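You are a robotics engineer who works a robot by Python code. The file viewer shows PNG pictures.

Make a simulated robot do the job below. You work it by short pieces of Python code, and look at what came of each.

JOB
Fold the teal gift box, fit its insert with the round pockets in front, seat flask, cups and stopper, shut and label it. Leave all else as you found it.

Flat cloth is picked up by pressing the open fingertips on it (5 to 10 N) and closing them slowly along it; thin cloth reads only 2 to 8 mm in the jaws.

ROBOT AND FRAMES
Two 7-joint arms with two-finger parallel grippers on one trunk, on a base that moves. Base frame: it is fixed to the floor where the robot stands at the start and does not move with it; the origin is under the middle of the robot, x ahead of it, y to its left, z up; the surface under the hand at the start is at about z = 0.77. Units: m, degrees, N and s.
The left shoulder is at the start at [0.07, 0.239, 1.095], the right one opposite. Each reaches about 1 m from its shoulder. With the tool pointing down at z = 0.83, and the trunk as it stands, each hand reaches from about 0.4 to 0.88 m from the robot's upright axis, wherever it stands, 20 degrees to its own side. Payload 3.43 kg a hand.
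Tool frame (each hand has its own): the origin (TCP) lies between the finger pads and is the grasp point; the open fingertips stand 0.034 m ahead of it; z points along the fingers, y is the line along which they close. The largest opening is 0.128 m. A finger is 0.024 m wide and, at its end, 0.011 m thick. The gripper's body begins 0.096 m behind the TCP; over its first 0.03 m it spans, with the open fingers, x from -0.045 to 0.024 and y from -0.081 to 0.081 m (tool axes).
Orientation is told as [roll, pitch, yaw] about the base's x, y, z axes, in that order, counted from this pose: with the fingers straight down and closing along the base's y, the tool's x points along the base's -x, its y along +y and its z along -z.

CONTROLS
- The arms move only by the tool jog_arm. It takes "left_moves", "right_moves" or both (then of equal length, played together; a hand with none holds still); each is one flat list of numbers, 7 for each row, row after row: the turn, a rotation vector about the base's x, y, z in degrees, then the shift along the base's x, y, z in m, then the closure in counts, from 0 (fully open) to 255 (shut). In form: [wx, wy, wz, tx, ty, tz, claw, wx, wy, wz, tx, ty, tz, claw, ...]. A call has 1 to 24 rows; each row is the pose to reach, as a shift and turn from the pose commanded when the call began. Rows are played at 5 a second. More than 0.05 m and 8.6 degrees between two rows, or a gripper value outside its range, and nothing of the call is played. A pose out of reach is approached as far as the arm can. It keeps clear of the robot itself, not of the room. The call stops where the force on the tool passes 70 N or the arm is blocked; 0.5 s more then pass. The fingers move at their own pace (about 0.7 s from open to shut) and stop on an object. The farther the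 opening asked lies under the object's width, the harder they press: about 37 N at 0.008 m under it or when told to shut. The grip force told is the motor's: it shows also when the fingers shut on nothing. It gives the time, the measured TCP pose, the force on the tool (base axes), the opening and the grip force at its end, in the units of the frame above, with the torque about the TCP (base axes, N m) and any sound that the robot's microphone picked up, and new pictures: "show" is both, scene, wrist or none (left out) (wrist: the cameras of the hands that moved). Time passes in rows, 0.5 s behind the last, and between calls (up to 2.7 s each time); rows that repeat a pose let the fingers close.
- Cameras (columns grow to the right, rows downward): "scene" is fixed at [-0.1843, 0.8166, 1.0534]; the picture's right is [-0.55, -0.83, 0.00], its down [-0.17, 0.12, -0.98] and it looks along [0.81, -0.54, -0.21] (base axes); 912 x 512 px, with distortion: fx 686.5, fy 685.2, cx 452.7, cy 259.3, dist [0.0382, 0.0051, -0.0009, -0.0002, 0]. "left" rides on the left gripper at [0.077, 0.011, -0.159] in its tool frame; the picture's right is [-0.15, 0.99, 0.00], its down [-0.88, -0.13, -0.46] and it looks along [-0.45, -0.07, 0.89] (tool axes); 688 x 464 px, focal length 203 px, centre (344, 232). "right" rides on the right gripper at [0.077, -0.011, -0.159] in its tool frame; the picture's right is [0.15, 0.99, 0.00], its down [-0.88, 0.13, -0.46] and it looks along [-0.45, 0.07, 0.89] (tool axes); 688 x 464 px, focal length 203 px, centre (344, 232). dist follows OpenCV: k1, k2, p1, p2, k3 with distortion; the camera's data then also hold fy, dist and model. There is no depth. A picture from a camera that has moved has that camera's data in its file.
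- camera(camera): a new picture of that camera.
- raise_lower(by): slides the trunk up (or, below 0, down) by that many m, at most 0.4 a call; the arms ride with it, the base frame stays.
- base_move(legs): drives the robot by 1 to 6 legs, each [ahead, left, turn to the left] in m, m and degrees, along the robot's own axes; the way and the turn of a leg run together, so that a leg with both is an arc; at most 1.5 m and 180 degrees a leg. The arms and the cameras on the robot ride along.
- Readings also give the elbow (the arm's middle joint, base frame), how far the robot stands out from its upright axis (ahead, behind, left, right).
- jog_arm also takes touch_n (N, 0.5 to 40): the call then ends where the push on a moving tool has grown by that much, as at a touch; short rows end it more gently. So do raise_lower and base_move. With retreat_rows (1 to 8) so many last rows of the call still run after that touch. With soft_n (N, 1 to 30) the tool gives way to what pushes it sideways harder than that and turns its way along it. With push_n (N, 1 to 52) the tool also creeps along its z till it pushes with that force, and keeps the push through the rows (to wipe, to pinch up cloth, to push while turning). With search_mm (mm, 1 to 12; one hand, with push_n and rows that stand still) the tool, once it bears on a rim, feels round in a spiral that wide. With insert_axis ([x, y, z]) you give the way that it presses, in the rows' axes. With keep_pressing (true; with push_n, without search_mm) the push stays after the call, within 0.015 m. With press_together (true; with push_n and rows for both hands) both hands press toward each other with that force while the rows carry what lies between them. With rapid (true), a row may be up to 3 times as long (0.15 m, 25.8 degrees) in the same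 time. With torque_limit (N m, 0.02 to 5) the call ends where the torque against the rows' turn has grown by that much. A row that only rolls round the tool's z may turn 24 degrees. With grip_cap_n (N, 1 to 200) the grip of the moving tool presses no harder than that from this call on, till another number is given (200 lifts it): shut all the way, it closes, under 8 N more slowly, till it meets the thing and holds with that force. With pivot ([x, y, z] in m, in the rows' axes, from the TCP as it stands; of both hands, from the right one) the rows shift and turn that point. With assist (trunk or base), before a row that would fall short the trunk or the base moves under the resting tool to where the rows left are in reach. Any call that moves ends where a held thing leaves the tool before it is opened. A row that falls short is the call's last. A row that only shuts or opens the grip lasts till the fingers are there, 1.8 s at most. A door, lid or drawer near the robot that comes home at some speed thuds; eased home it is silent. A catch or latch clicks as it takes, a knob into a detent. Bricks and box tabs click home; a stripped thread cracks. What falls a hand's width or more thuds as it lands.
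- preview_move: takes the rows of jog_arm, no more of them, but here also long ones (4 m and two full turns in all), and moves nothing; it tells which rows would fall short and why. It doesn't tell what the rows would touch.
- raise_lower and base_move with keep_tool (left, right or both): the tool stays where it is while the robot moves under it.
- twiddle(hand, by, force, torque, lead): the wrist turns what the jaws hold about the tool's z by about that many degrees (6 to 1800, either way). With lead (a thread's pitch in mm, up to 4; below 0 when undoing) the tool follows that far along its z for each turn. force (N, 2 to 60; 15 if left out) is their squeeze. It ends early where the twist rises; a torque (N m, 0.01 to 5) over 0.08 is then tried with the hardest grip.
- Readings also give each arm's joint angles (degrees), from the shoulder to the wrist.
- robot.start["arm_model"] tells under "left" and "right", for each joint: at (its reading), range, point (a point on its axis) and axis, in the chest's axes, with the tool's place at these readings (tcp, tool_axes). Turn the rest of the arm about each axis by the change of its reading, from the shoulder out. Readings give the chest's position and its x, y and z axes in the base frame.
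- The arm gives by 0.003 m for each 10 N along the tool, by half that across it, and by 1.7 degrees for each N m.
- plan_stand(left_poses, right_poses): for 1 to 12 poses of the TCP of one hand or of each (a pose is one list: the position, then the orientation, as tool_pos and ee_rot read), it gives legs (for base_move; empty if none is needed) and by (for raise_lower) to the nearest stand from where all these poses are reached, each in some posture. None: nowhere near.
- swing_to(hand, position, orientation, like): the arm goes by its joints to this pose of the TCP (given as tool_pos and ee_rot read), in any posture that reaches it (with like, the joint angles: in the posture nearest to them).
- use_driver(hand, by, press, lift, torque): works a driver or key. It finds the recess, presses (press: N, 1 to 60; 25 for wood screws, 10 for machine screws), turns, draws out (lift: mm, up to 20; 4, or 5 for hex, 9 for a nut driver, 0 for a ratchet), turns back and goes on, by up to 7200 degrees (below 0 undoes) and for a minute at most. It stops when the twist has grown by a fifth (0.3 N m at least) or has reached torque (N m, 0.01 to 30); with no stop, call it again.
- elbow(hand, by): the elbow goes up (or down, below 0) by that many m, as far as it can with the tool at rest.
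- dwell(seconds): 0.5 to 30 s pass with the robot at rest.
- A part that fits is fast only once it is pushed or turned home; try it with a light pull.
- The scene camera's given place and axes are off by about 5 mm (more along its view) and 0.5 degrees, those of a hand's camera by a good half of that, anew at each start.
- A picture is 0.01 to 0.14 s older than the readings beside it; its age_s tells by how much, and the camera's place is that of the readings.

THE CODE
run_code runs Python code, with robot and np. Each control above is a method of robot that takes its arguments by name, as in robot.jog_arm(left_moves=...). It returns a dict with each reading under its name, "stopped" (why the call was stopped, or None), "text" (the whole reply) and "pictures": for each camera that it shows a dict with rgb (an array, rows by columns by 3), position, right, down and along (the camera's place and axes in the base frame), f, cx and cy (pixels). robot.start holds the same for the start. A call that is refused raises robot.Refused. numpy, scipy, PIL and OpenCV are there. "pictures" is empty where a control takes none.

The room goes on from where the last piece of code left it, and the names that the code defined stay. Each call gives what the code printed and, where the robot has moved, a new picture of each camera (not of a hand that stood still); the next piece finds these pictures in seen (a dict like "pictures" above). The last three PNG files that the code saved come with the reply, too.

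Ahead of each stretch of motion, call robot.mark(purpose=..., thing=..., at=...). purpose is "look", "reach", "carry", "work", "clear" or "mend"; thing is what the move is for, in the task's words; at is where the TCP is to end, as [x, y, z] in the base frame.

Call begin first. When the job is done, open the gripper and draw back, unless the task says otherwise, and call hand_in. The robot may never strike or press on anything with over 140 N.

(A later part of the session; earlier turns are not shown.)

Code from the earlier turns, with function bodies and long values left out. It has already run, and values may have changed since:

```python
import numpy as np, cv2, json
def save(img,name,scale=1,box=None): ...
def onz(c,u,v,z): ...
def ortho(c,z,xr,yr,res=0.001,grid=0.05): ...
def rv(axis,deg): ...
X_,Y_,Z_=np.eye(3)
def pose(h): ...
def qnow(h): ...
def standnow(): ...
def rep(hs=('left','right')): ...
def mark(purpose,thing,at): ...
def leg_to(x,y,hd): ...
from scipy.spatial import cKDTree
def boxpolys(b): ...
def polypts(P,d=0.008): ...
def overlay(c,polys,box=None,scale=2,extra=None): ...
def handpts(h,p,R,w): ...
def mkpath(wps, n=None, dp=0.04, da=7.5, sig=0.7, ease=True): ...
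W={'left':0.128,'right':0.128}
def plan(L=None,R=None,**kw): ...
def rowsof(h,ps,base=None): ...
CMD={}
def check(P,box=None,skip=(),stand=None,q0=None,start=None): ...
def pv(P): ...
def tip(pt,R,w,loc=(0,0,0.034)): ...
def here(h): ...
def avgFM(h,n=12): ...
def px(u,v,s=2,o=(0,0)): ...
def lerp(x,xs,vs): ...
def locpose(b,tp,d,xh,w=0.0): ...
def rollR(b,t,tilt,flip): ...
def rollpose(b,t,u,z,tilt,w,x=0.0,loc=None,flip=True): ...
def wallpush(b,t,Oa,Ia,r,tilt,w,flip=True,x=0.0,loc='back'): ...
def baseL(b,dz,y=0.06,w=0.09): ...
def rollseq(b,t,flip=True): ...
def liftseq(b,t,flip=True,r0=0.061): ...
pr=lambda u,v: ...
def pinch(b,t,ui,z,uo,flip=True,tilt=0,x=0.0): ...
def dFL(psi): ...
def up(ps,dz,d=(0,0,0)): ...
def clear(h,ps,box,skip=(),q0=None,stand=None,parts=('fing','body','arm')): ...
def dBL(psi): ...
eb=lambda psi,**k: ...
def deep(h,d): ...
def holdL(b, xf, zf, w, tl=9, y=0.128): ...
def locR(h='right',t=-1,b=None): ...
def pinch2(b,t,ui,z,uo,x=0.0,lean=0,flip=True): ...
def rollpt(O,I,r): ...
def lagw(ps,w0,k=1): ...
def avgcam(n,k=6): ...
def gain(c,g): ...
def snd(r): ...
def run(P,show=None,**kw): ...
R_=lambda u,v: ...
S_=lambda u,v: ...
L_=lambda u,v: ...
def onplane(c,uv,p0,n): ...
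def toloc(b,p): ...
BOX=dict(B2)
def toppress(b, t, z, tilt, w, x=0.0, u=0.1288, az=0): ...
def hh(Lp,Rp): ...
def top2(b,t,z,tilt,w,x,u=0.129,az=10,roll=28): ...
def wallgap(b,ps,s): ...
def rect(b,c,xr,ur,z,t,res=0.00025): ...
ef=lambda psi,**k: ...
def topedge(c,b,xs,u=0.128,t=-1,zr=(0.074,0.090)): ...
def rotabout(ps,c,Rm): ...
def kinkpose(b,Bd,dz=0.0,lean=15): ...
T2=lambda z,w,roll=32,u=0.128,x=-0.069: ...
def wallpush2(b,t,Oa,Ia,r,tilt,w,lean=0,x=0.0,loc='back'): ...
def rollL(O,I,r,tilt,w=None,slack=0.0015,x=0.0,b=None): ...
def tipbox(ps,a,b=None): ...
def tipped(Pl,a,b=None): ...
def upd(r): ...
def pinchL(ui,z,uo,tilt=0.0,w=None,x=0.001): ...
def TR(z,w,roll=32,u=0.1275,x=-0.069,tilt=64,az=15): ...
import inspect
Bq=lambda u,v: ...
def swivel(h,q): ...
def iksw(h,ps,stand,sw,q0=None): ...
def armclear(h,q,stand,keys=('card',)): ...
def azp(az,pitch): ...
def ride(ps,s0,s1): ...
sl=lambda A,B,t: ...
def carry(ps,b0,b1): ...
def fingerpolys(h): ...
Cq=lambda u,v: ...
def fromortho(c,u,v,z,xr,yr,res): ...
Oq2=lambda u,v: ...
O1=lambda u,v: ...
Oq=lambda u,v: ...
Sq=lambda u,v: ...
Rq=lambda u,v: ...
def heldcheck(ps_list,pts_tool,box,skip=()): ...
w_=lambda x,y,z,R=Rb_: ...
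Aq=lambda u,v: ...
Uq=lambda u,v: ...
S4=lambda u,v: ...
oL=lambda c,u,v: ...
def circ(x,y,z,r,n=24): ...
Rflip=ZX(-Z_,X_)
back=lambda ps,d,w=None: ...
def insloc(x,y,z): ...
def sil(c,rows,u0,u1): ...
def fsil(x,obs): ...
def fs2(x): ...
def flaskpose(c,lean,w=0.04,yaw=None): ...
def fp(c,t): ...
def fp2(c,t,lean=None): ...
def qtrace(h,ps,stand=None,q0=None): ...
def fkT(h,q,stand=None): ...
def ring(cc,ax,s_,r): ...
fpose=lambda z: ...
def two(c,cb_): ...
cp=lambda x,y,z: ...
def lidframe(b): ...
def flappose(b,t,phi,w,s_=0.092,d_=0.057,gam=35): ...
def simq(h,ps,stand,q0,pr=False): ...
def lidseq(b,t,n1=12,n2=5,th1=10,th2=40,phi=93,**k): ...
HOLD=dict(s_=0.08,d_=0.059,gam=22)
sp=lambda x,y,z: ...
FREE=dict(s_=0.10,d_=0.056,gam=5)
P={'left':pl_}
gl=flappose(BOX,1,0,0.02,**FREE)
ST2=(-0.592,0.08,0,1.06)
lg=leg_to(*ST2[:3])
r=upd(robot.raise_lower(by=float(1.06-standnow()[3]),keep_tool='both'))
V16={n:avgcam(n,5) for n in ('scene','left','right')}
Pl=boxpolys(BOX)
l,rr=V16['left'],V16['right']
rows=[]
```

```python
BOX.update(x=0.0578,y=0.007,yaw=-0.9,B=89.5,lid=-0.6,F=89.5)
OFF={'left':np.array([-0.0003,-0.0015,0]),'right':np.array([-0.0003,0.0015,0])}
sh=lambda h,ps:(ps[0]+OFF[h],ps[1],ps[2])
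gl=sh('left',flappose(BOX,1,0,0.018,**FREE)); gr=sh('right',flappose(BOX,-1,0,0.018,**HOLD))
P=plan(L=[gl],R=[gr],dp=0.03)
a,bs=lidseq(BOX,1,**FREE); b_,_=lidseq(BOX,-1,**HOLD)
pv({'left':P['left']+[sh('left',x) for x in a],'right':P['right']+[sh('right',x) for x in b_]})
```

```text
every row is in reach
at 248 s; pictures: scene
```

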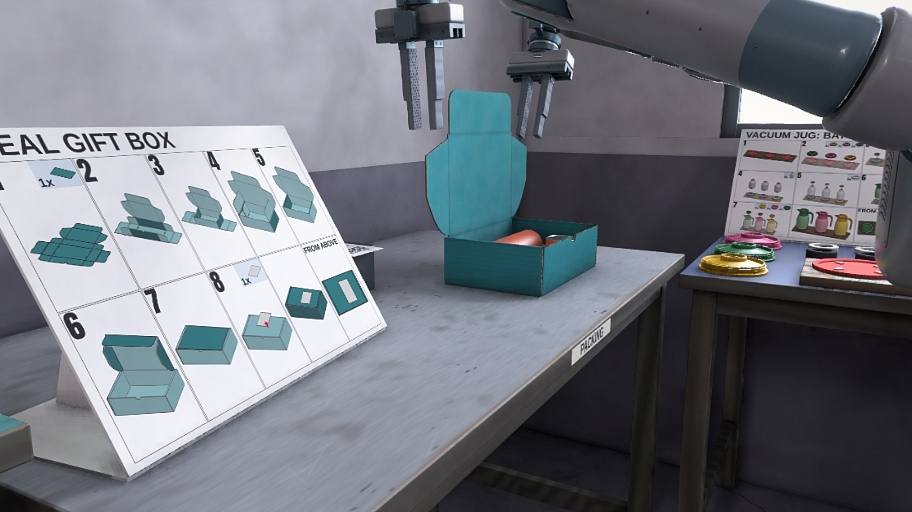

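```python
P['left'].append((gl[0],gl[1],0.0)); P['right'].append((gr[0],gr[1],0.0))
mark('reach','lid dust flaps',gl[0])
r=run(P,grip_cap_n=15); rep()
V17={n:avgcam(n,3) for n in ('scene','left','right')}
Pl=boxpolys(BOX)
save(overlay(V17['left'],{},(240,60,450,300),4),'a.png'); save(overlay(V17['right'],{},(240,60,450,300),4),'b.png'); save(overlay(V17['scene'],Pl,(390,70,620,305),4),'c.png')
```

```text
t 250.7 stopped: None []
  l p [0.1508 0.1868 0.9903] z [-0.02  -0.085 -0.996] x [-0.009 -0.996  0.085] F [-0.1  1.7  0.1] M [ 0.13 -0.18  0.02] w 0.0029 g 15.4 q [105.  16. -91.  58. -75.  97. -48.]
  r p [ 0.1439 -0.1866  0.9707] z [-0.007  0.375 -0.927] x [0.025 0.927 0.375] F [ 1.5 -1.9  1.4] M [-0.06 -0.05 -0.14] w 0.0025 g 15.9 q [104.  38. -96.  64. -62.  87. -61.]
at 251 s; pictures: scene, right, left, a.png, b.png, c.png
```

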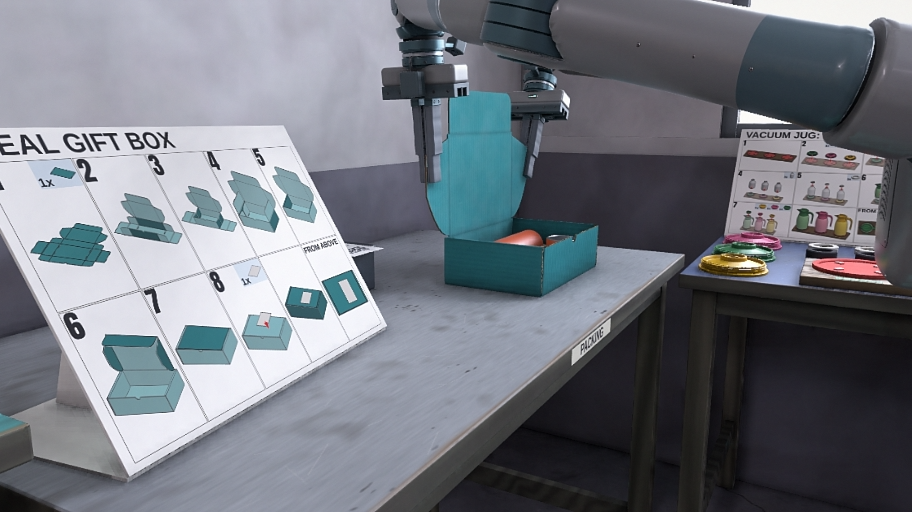

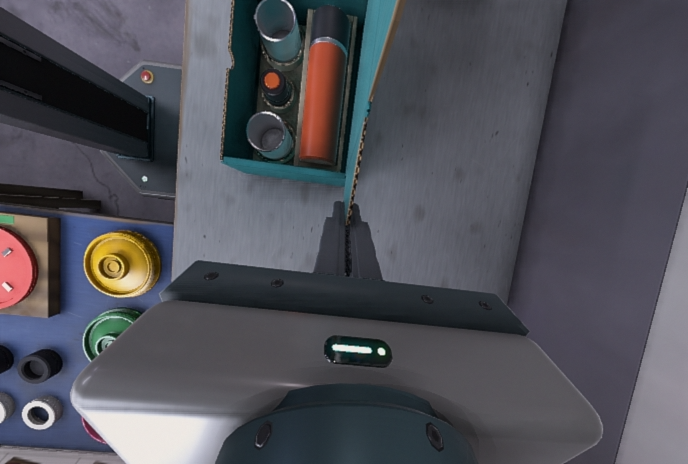

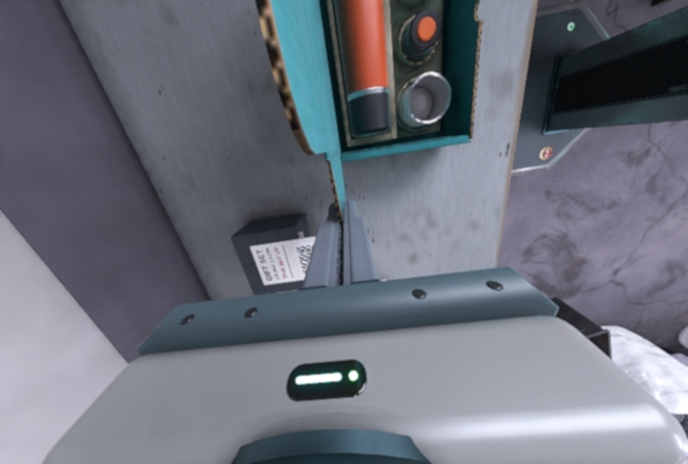

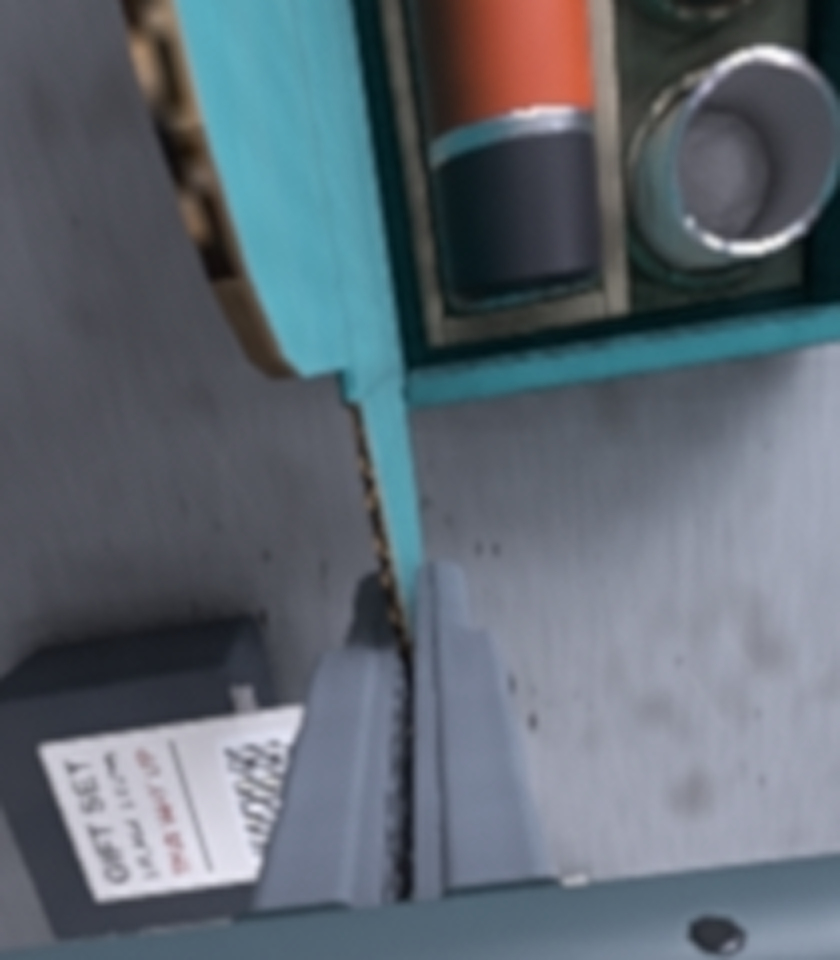

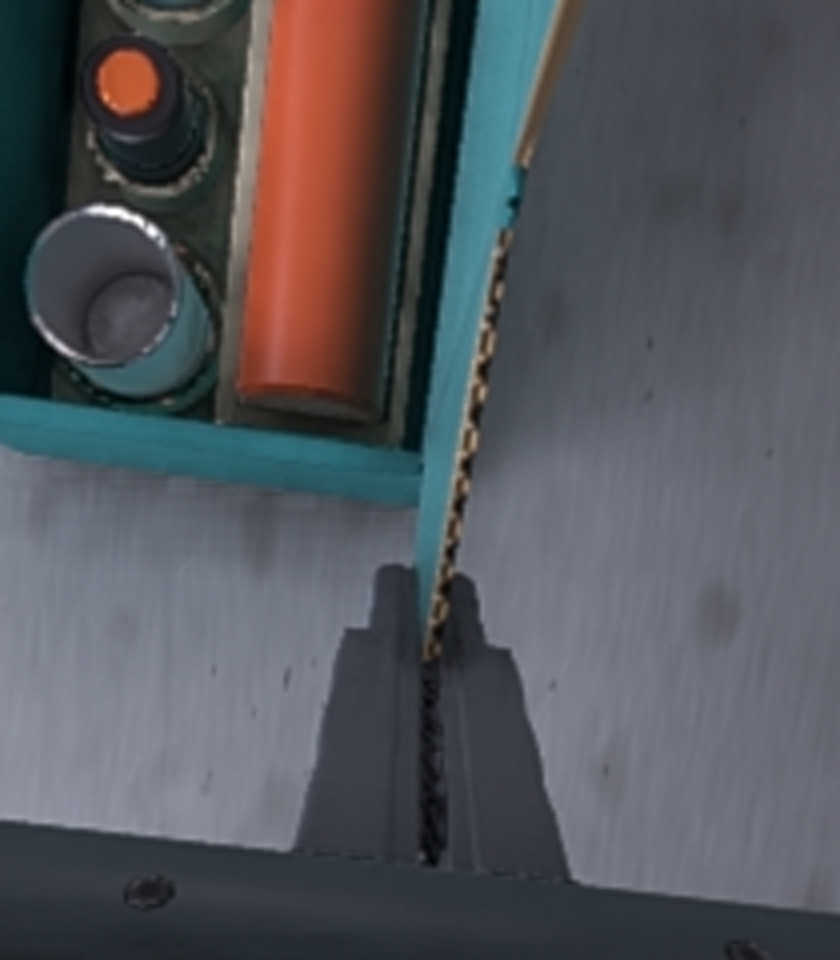

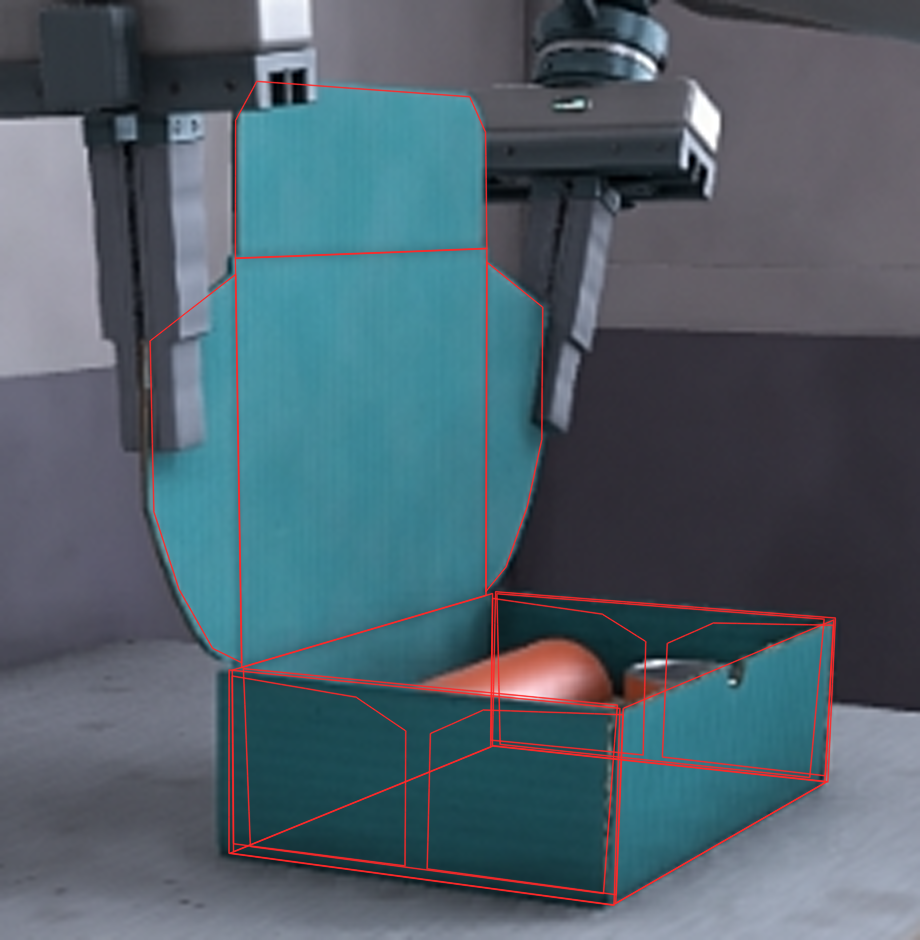

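```python
def easeu(n):
    v=np.ones(n); v[0]=0.5; v[-1]=0.35; v[-2]=0.75; return np.cumsum(v)/v.sum()
B0=dict(BOX); pl_=[];pr_=[]
for u in easeu(14):
    bb={**B0,'lid':B0['lid']+(11-B0['lid'])*u**1.5}
    pl_.append(sh('left',flappose(bb,1,93*u,0,**FREE))); pr_.append(sh('right',flappose(bb,-1,93*u,0,**HOLD)))
mark('work','lid dust flaps',pl_[-1][0])
r=run({'left':pl_,'right':pr_}); rep()
BOX.update(lid=11,DL=93,DR=93)
V18={n:avgcam(n,4) for n in ('scene','left','right')}
Pl=boxpolys(BOX)
save(overlay(V18['left'],{},(230,40,520,300),4),'a.png'); save(overlay(V18['right'],{},(170,40,460,300),4),'b.png'); save(overlay(V18['scene'],Pl,(420,70,650,305),4),'c.png')
```

```text
t 254.0 stopped: None []
  l p [0.066  0.1262 0.9781] z [ 0.264  0.003 -0.965] x [0.964 0.043 0.264] F [0.5 3.5 0.1] M [0.04 0.12 0.11] w 0.0029 g 15.7 q [ 113.   20. -101.   94.  -83.   82.   75.]
  r p [ 0.052  -0.1098  0.9558] z [ 0.535 -0.026 -0.844] x [ 0.842 -0.062  0.536] F [-0.4 -0.9  3.9] M [ 0.11 -0.11  0.06] w 0.0025 g 15.5 q [ 118.   40. -111.  118. -105.   72.   85.]
at 254 s; pictures: scene, right, left, a.png, b.png, c.png
```

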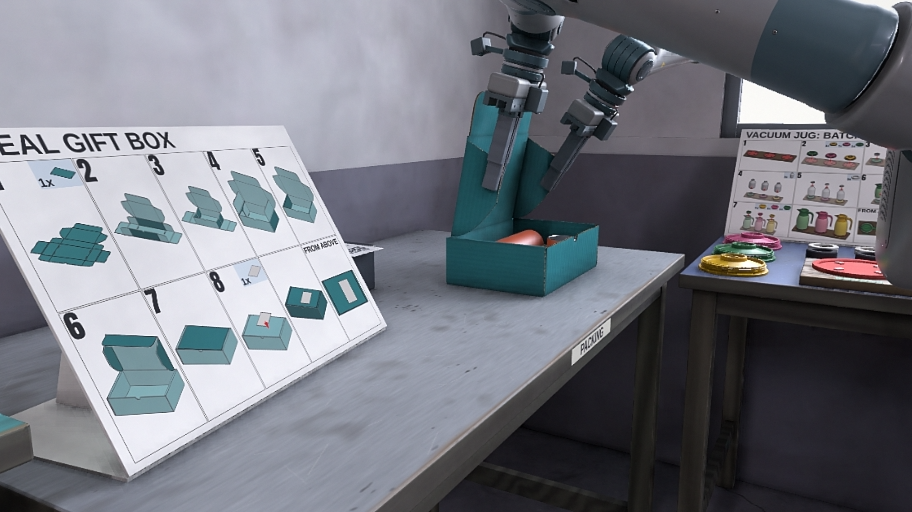

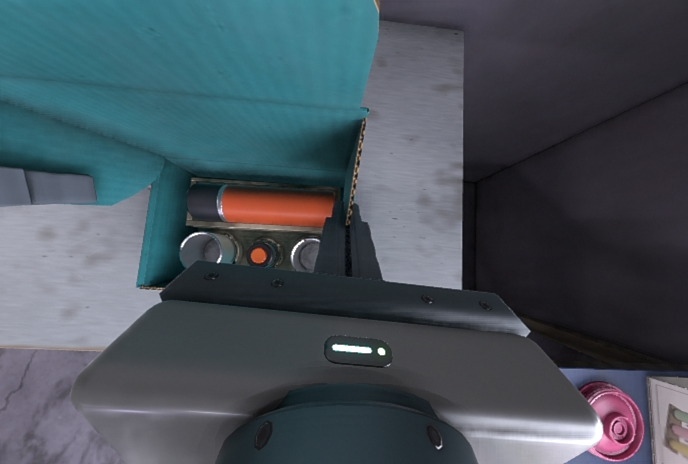

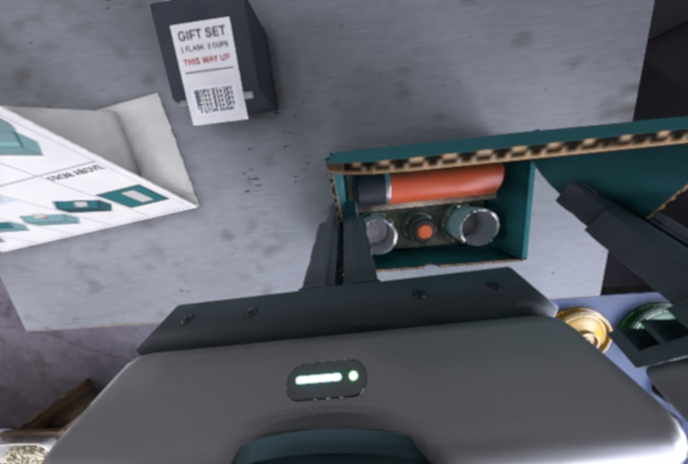

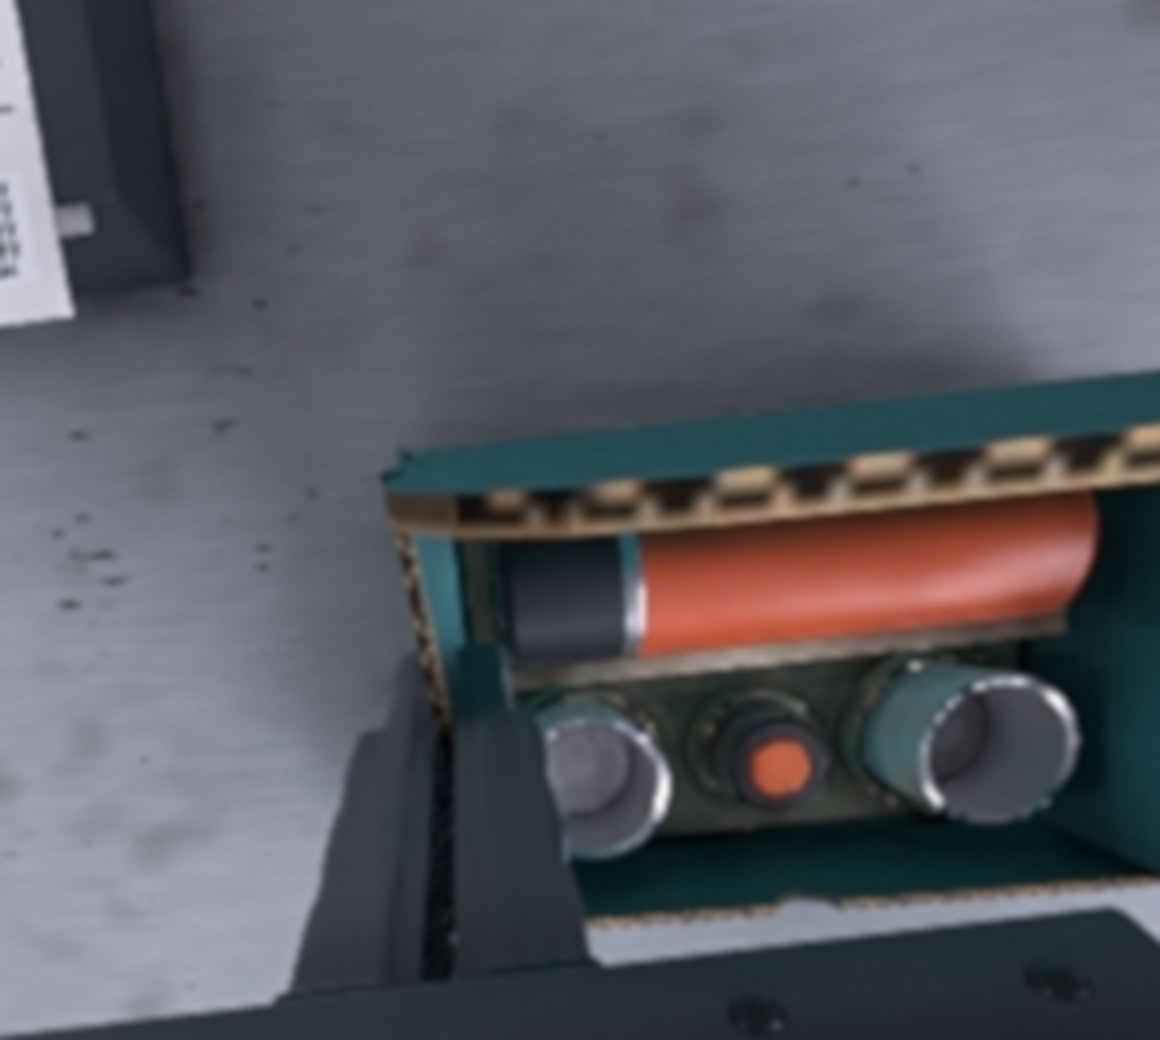

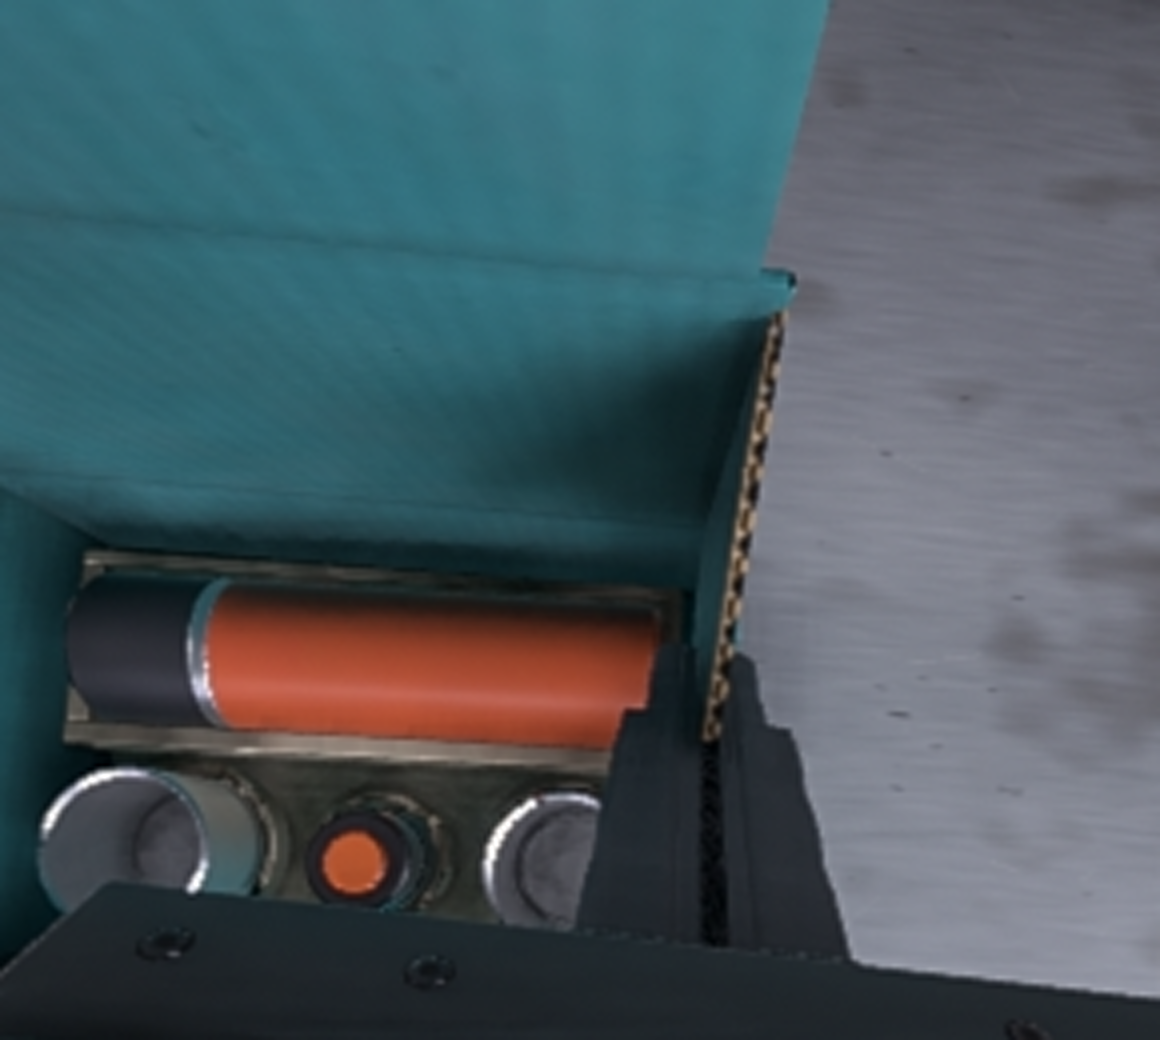

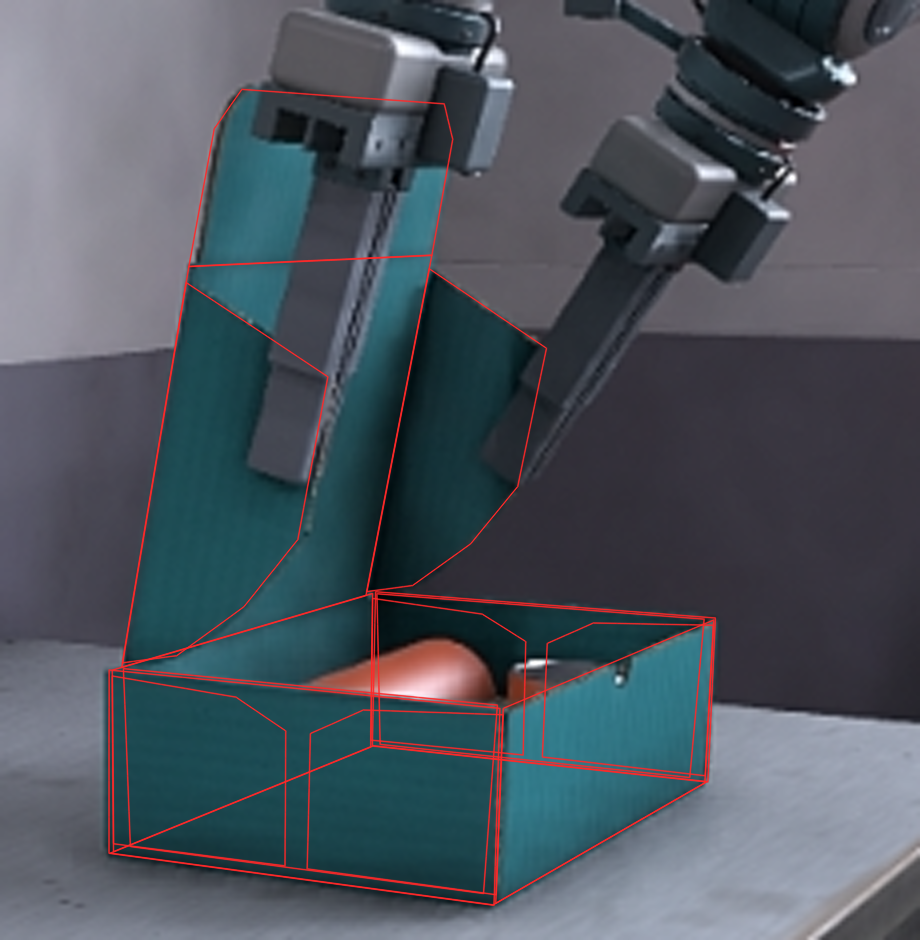

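```python
Pl=boxpolys(BOX); l,rr=V18['left'],V18['right']
for c_,o_,pts,t in ((l,(230,40),[(401,535),(444,728)],1),(rr,(170,40),[(778,312),(712,738)],-1)):
    nm='DL' if t>0 else 'DR'; zs=[Pl[nm][5][2]-(0.001 if t>0 else 0),Pl[nm][4][2]]
    q=[toloc(BOX,onz(c_,*px(u,v,4,o_),z)) for (u,v),z in zip(pts,zs)]; print(t,np.round(q,4),'phi',90+np.degrees(np.arctan2(t*(q[0][1]-q[1][1]),q[0][0]-q[1][0])))
print('L cam: right wall',toloc(BOX,onz(l,533,160,0.861)),toloc(BOX,onz(l,527,260,0.861)),' R cam: left wall',toloc(BOX,onz(rr,137,288,0.861)),toloc(BOX,onz(rr,150,188,0.861)))
pl_=[];pr_=[]; B0=dict(BOX)
for u in easeu(7):
    bb={**B0,'lid':11+(41-11)*u}
    pl_.append(sh('left',flappose(bb,1,93,0,**FREE))); pr_.append(sh('right',flappose(bb,-1,93,0,**HOLD)))
P={'left':pl_,'right':pr_}; pv(P)
```

```text
1 [[0.0471 0.122  0.2393]
 [0.0108 0.1204 0.2043]] phi 92.62587786517761
-1 [[ 0.0575 -0.1202  0.2403]
 [-0.0048 -0.1168  0.2043]] phi 93.12803446153208
L cam: right wall [ 0.0524 -0.132   0.081 ] [-0.0872 -0.1377  0.081 ]  R cam: left wall [-0.0889  0.1344  0.081 ] [0.04   0.1371 0.081 ]
every row is in reach
at 254 s; pictures: scene
```

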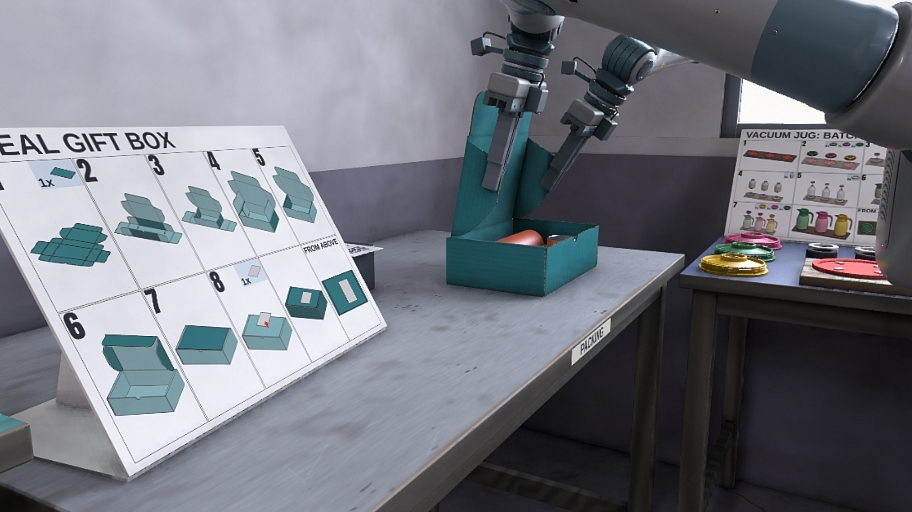

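```python
pl_=[];pr_=[]
for u in easeu(7):
    bb={**B0,'lid':11+(43-11)*u}
    pl_.append(sh('left',flappose(bb,1,93,0,**FREE))); pr_.append(sh('right',flappose(bb,-1,93,0,**HOLD)))
P={'left':pl_,'right':pr_}
t=robot.preview_move(**{h+'_moves':rowsof(h,P[h],here(h)[:2]) for h in P})['text']; print(t)
assert 'every row' in t
mark('work','lid',pl_[-1][0])
r=run(P); rep()
BOX.update(lid=43)
V19={n:avgcam(n,4) for n in ('scene','left','right')}
Pl=boxpolys(BOX)
save(overlay(V19['left'],{},(230,40,600,300),3),'a.png'); save(overlay(V19['right'],{},(90,40,460,300),3),'b.png'); save(overlay(V19['scene'],Pl,(430,70,700,305),4),'c.png')
```

```text
every row is in reach
t 256.1 stopped: None []
  l p [0.0133 0.127  0.9186] z [ 0.744 -0.005 -0.668] x [0.668 0.039 0.743] F [2.7 1.5 1.1] M [ 0.13 -0.24  0.08] w 0.0029 g 16.1 q [ 112.   20. -111.  128. -129.   83.  117.]
  r p [ 0.0146 -0.1102  0.8922] z [ 0.904 -0.03  -0.427] x [ 0.424 -0.062  0.903] F [ 0.9 -2.4  3.8] M [ 0.09 -0.25  0.09] w 0.0025 g 16.0 q [ 104.   40. -121.  140. -163.   91.  117.]
at 256 s; pictures: scene, right, left, a.png, b.png, c.png
```

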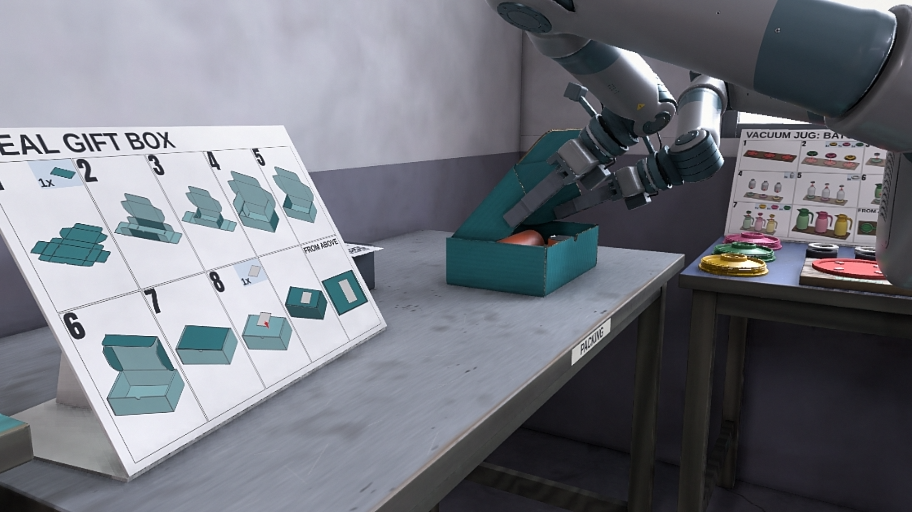

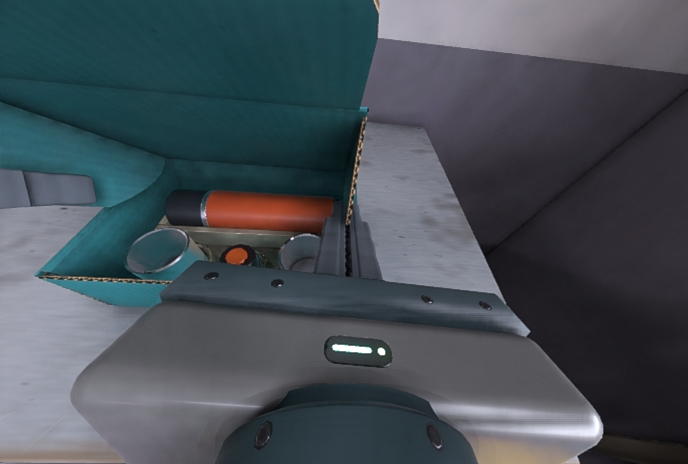

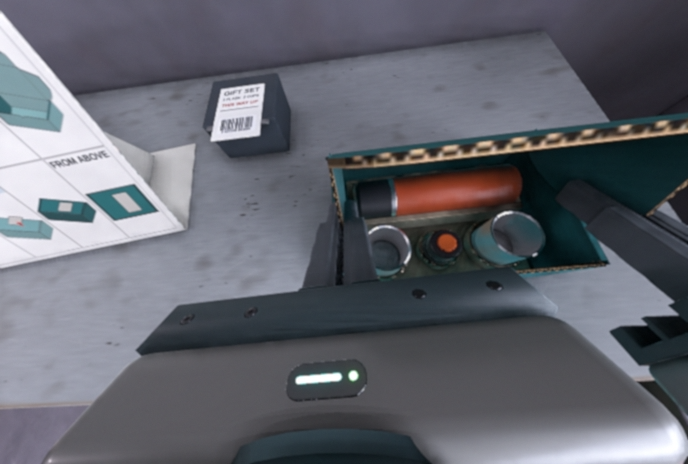

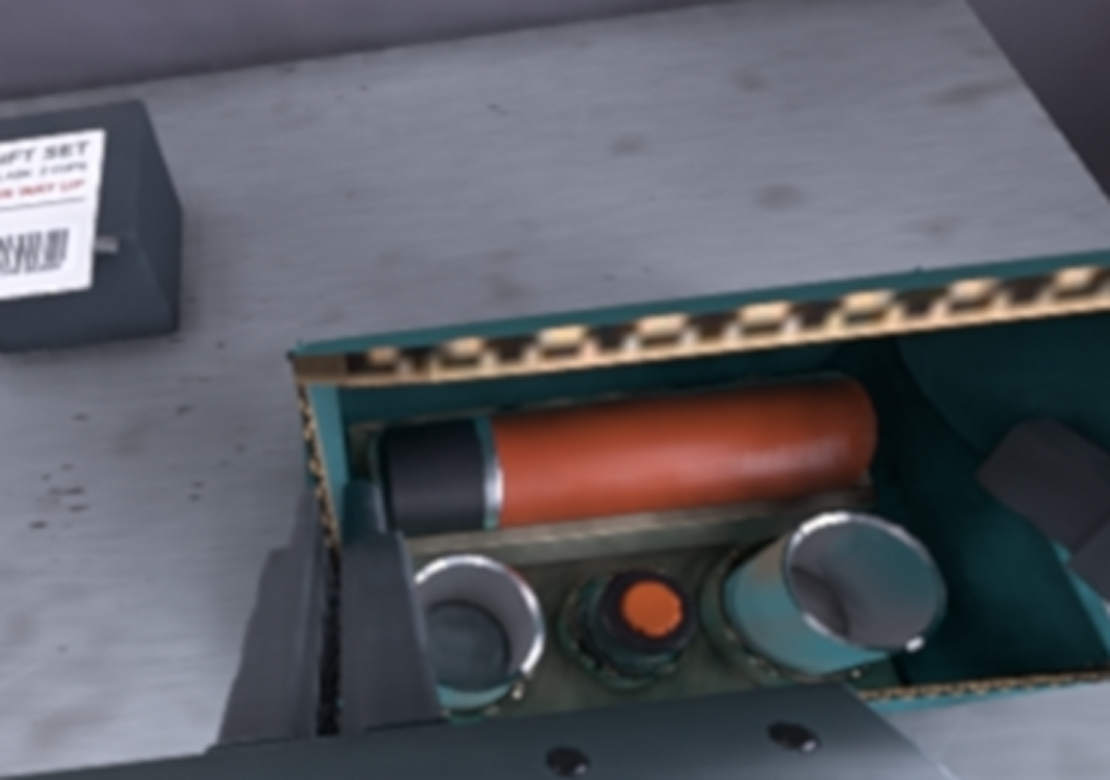

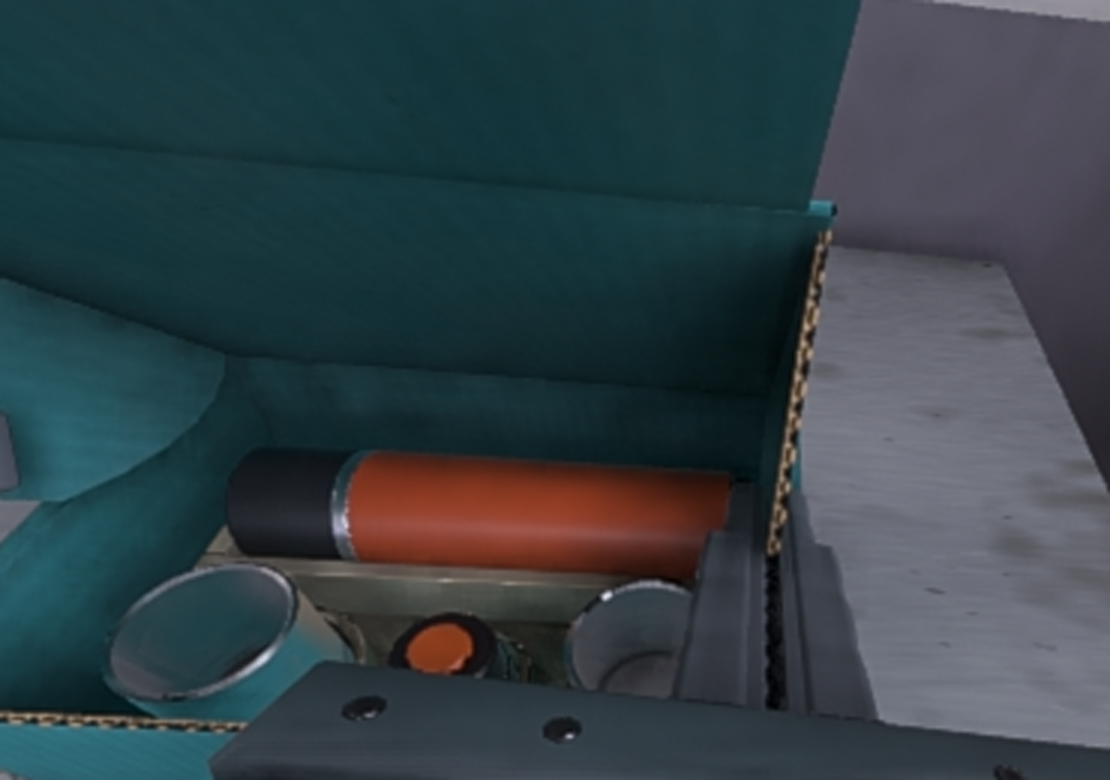

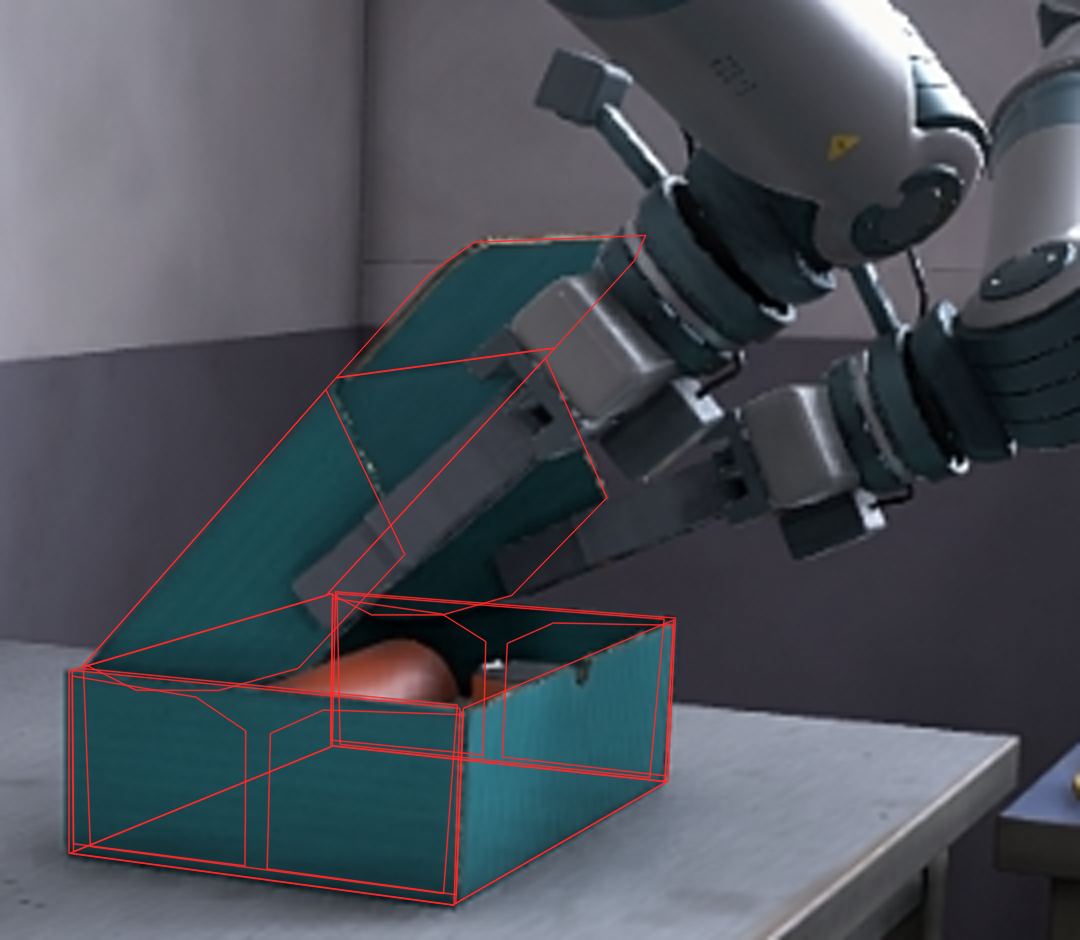

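```python
def tuckpose(b,tau,pitch,rc,y=0.082,off=0.0,w=0.0):
    H,S,Y,M=lidframe(b); t_=np.radians(tau); U=S*np.cos(t_)+M*np.sin(t_); N=S*np.sin(t_)-M*np.cos(t_)
    R=rv(Z_,b['yaw'])@rv(Y_,-(90-pitch))@Rflip
    return tip(H+0.170*S+y*Y+rc*U+N*(0.0015+off+0.012*abs(R[:,0]@N)),R,w)
def lidpt(b,s_,d_,y): H,S,Y,M=lidframe(b); return H+s_*S+d_*M+y*Y
hl=here('left'); o=(hl[0],hl[1],0.014); Rp=lambda p_:rv(Z_,BOX['yaw'])@rv(Y_,-(90-p_))@Rflip
T0=tuckpose(BOX,0,60,0.054,off=0.006)
wl=[o,back(o,0.07),tip(lidpt(BOX,0.235,0.05,0.115),Rp(46),0.008),tip(lidpt(BOX,0.268,0.012,0.10),Rp(52),0.002),tip(lidpt(BOX,0.262,-0.026,0.088),Rp(58),0),tip(lidpt(BOX,0.235,-0.028,0.082),Rp(60),0),T0]
pa=[o]+mkpath(wl,dp=0.035,sig=0.5)
taus=96*easeu(9); pf=[tuckpose(BOX,t_,np.interp(t_,[0,40,96],[60,55,38]),0.054) for t_ in taus]
P={'left':pa+pf}; bs=[BOX]*len(pa)+[{**BOX,'tuck':t_} for t_ in taus]
check({'left':pa},BOX); check(P,bs,skip=('tuck','DR','DL')); pv(P); print(len(P['left']))
for t_ in (40,60,75,90,105): print(t_,clear('right',(*pose('right'),0.003),{**BOX,'tuck':t_},skip=('DR','OR','IR','FR','BR','F'),parts=('fing','body'))[0][:2])
```

```text
rows 10 ik {'left': array([0.   , 0.001])} q {'left': array([123.,  19., -97., 108., -89.,  83.,  89.])}
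  near: l-fing-b_DL 0.006@0, l-fing-b_tuck 0.007@9, l-fing-b_OL 0.025@0, l-fing-b_IL 0.025@0, l-fing-b_FL 0.032@0
rows 19 ik {'left': array([0.   , 0.001])} q {'left': array([ 118.,   14., -109.,  131., -124.,   87.,  121.])}
  near: r-fing-b_IR 0.007@0, r-fing-b_OR 0.008@0, r-fing-b_FR 0.017@0, l-fing-b_OL 0.025@0, l-fing-b_IL 0.025@0, l-fing-b_FL 0.032@0, r-fing-b_BR 0.033@0
every row is in reach
19
40 [(0.04, 'body-b_tuck'), (0.048, 'fing-b_lid')]
60 [(0.022, 'body-b_tuck'), (0.033, 'fing-b_tuck')]
75 [(0.02, 'fing-b_tuck'), (0.026, 'body-b_tuck')]
90 [(0.012, 'fing-b_tuck'), (0.041, 'body-b_tuck')]
105 [(0.007, 'fing-b_tuck'), (0.048, 'fing-b_lid')]
at 256 s; pictures: scene
```

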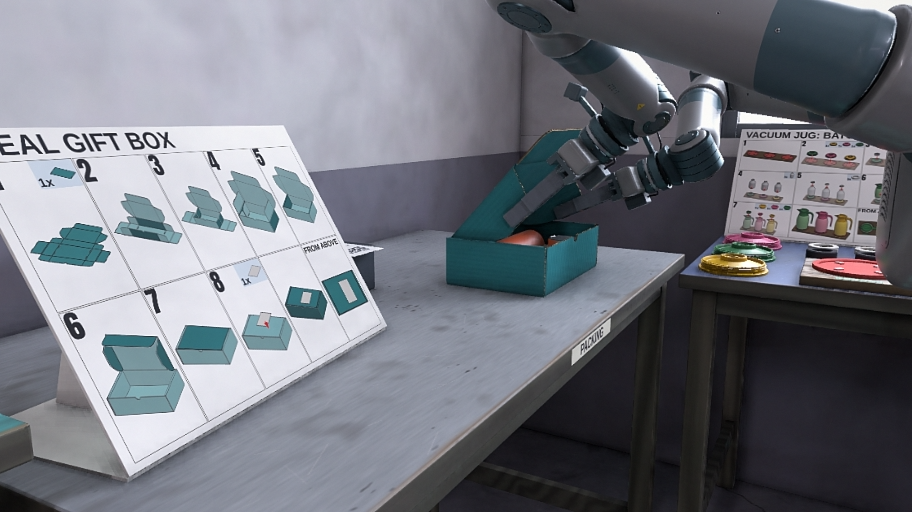

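```python
wl=[o,back(o,0.07),tip(lidpt(BOX,0.24,0.052,0.115),Rp(46),0.008),tip(lidpt(BOX,0.272,0.014,0.10),Rp(52),0.002),tip(lidpt(BOX,0.268,-0.028,0.088),Rp(58),0),tip(lidpt(BOX,0.236,-0.032,0.082),Rp(60),0),T0]
pa=[o]+mkpath(wl,dp=0.028,sig=0.5)
H,S,Y,M=lidframe(BOX); tt=cKDTree(polypts(boxpolys(BOX)['tuck'],0.003))
for a,b in zip(pa[:-1],pa[1:]):
    m_=((a[0]+b[0])/2,sl(a[1],b[1],0.5),b[2]); q=b[0]+b[1][:,2]*0.034-H
    print(round(q@S,3),round(q@M,3),[round(tt.query(handpts('left',*x)['fing'])[0].min(),3) for x in (m_,b)])
P={'left':pa+pf}; print(len(P['left']))
```

```text
0.117 0.058 [np.float64(0.049), np.float64(0.049)]
0.144 0.06 [np.float64(0.05), np.float64(0.05)]
0.171 0.061 [np.float64(0.049), np.float64(0.049)]
0.197 0.058 [np.float64(0.048), np.float64(0.046)]
0.223 0.054 [np.float64(0.045), np.float64(0.043)]
0.245 0.044 [np.float64(0.038), np.float64(0.033)]
0.261 0.027 [np.float64(0.026), np.float64(0.024)]
0.27 0.006 [np.float64(0.023), np.float64(0.027)]
0.268 -0.016 [np.float64(0.027), np.float64(0.028)]
0.253 -0.028 [np.float64(0.023), np.float64(0.021)]
0.231 -0.024 [np.float64(0.014), np.float64(0.012)]
0.224 -0.019 [np.float64(0.009), np.float64(0.007)]
22
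at 256 s; pictures: none, as the robot has not moved
```

```python
mark('work','lid tuck',pf[-1][0])
r=run(P); rep()
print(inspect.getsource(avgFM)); print(avgFM('left'),avgFM('right'))
BOX.update(tuck=96,DL=88)
V20={n:avgcam(n,4) for n in ('scene','left','right')}
Pl=boxpolys(BOX)
save(overlay(V20['left'],Pl,(200,60,600,300),3),'a.png'); save(overlay(V20['right'],Pl,(20,40,420,300),3),'b.png'); save(overlay(V20['scene'],Pl,(430,70,700,305),4),'c.png')
```

```text
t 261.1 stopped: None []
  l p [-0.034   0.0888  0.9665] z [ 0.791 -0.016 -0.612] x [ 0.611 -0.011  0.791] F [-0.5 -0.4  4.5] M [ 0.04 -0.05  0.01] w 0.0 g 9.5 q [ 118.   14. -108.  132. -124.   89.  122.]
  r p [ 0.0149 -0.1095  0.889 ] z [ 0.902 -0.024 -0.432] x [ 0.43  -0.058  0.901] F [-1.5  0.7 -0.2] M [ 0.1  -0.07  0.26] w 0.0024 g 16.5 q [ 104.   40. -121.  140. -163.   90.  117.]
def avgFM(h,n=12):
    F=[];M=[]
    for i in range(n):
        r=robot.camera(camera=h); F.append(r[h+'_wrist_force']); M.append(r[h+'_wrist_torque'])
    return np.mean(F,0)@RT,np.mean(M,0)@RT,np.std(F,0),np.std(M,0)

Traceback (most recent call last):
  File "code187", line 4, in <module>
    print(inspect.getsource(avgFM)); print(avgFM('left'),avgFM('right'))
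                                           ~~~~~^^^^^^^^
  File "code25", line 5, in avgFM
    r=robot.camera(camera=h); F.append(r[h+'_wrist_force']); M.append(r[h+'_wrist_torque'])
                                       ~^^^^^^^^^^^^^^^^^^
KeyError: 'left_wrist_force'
at 261 s; pictures: scene, left
```

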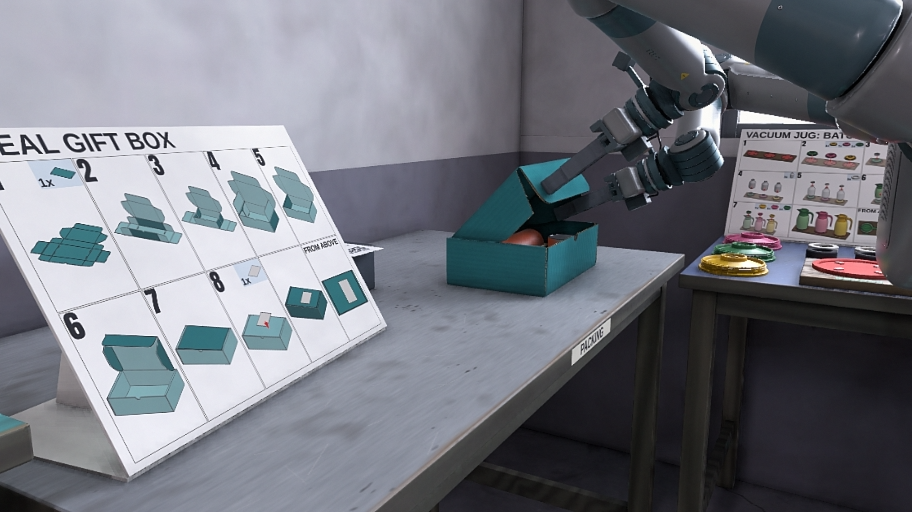

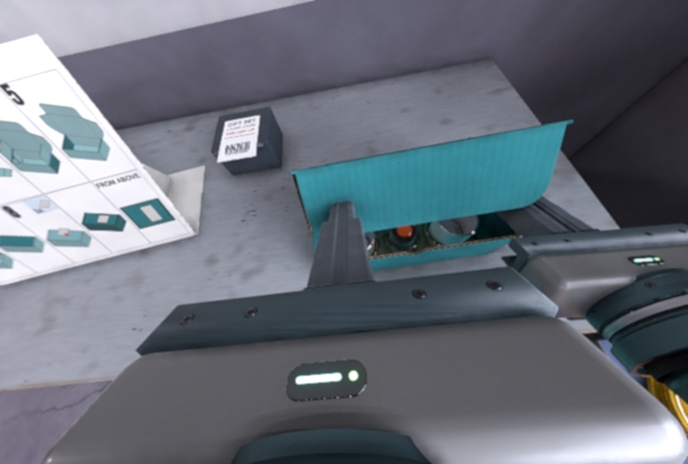

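```python
BOX.update(tuck=96,DL=88)
V20={n:avgcam(n,4) for n in ('scene','left','right')}
Pl=boxpolys(BOX); sub={k:Pl[k] for k in ('lid','tuck','F','OL','DL')}
save(overlay(V20['left'],sub,(260,90,600,290),3),'a.png'); save(overlay(V20['right'],sub,(0,40,420,320),3),'b.png'); save(overlay(V20['scene'],sub,(435,135,625,305),6),'c.png')
```

```text
at 261 s; pictures: a.png, b.png, c.png
```

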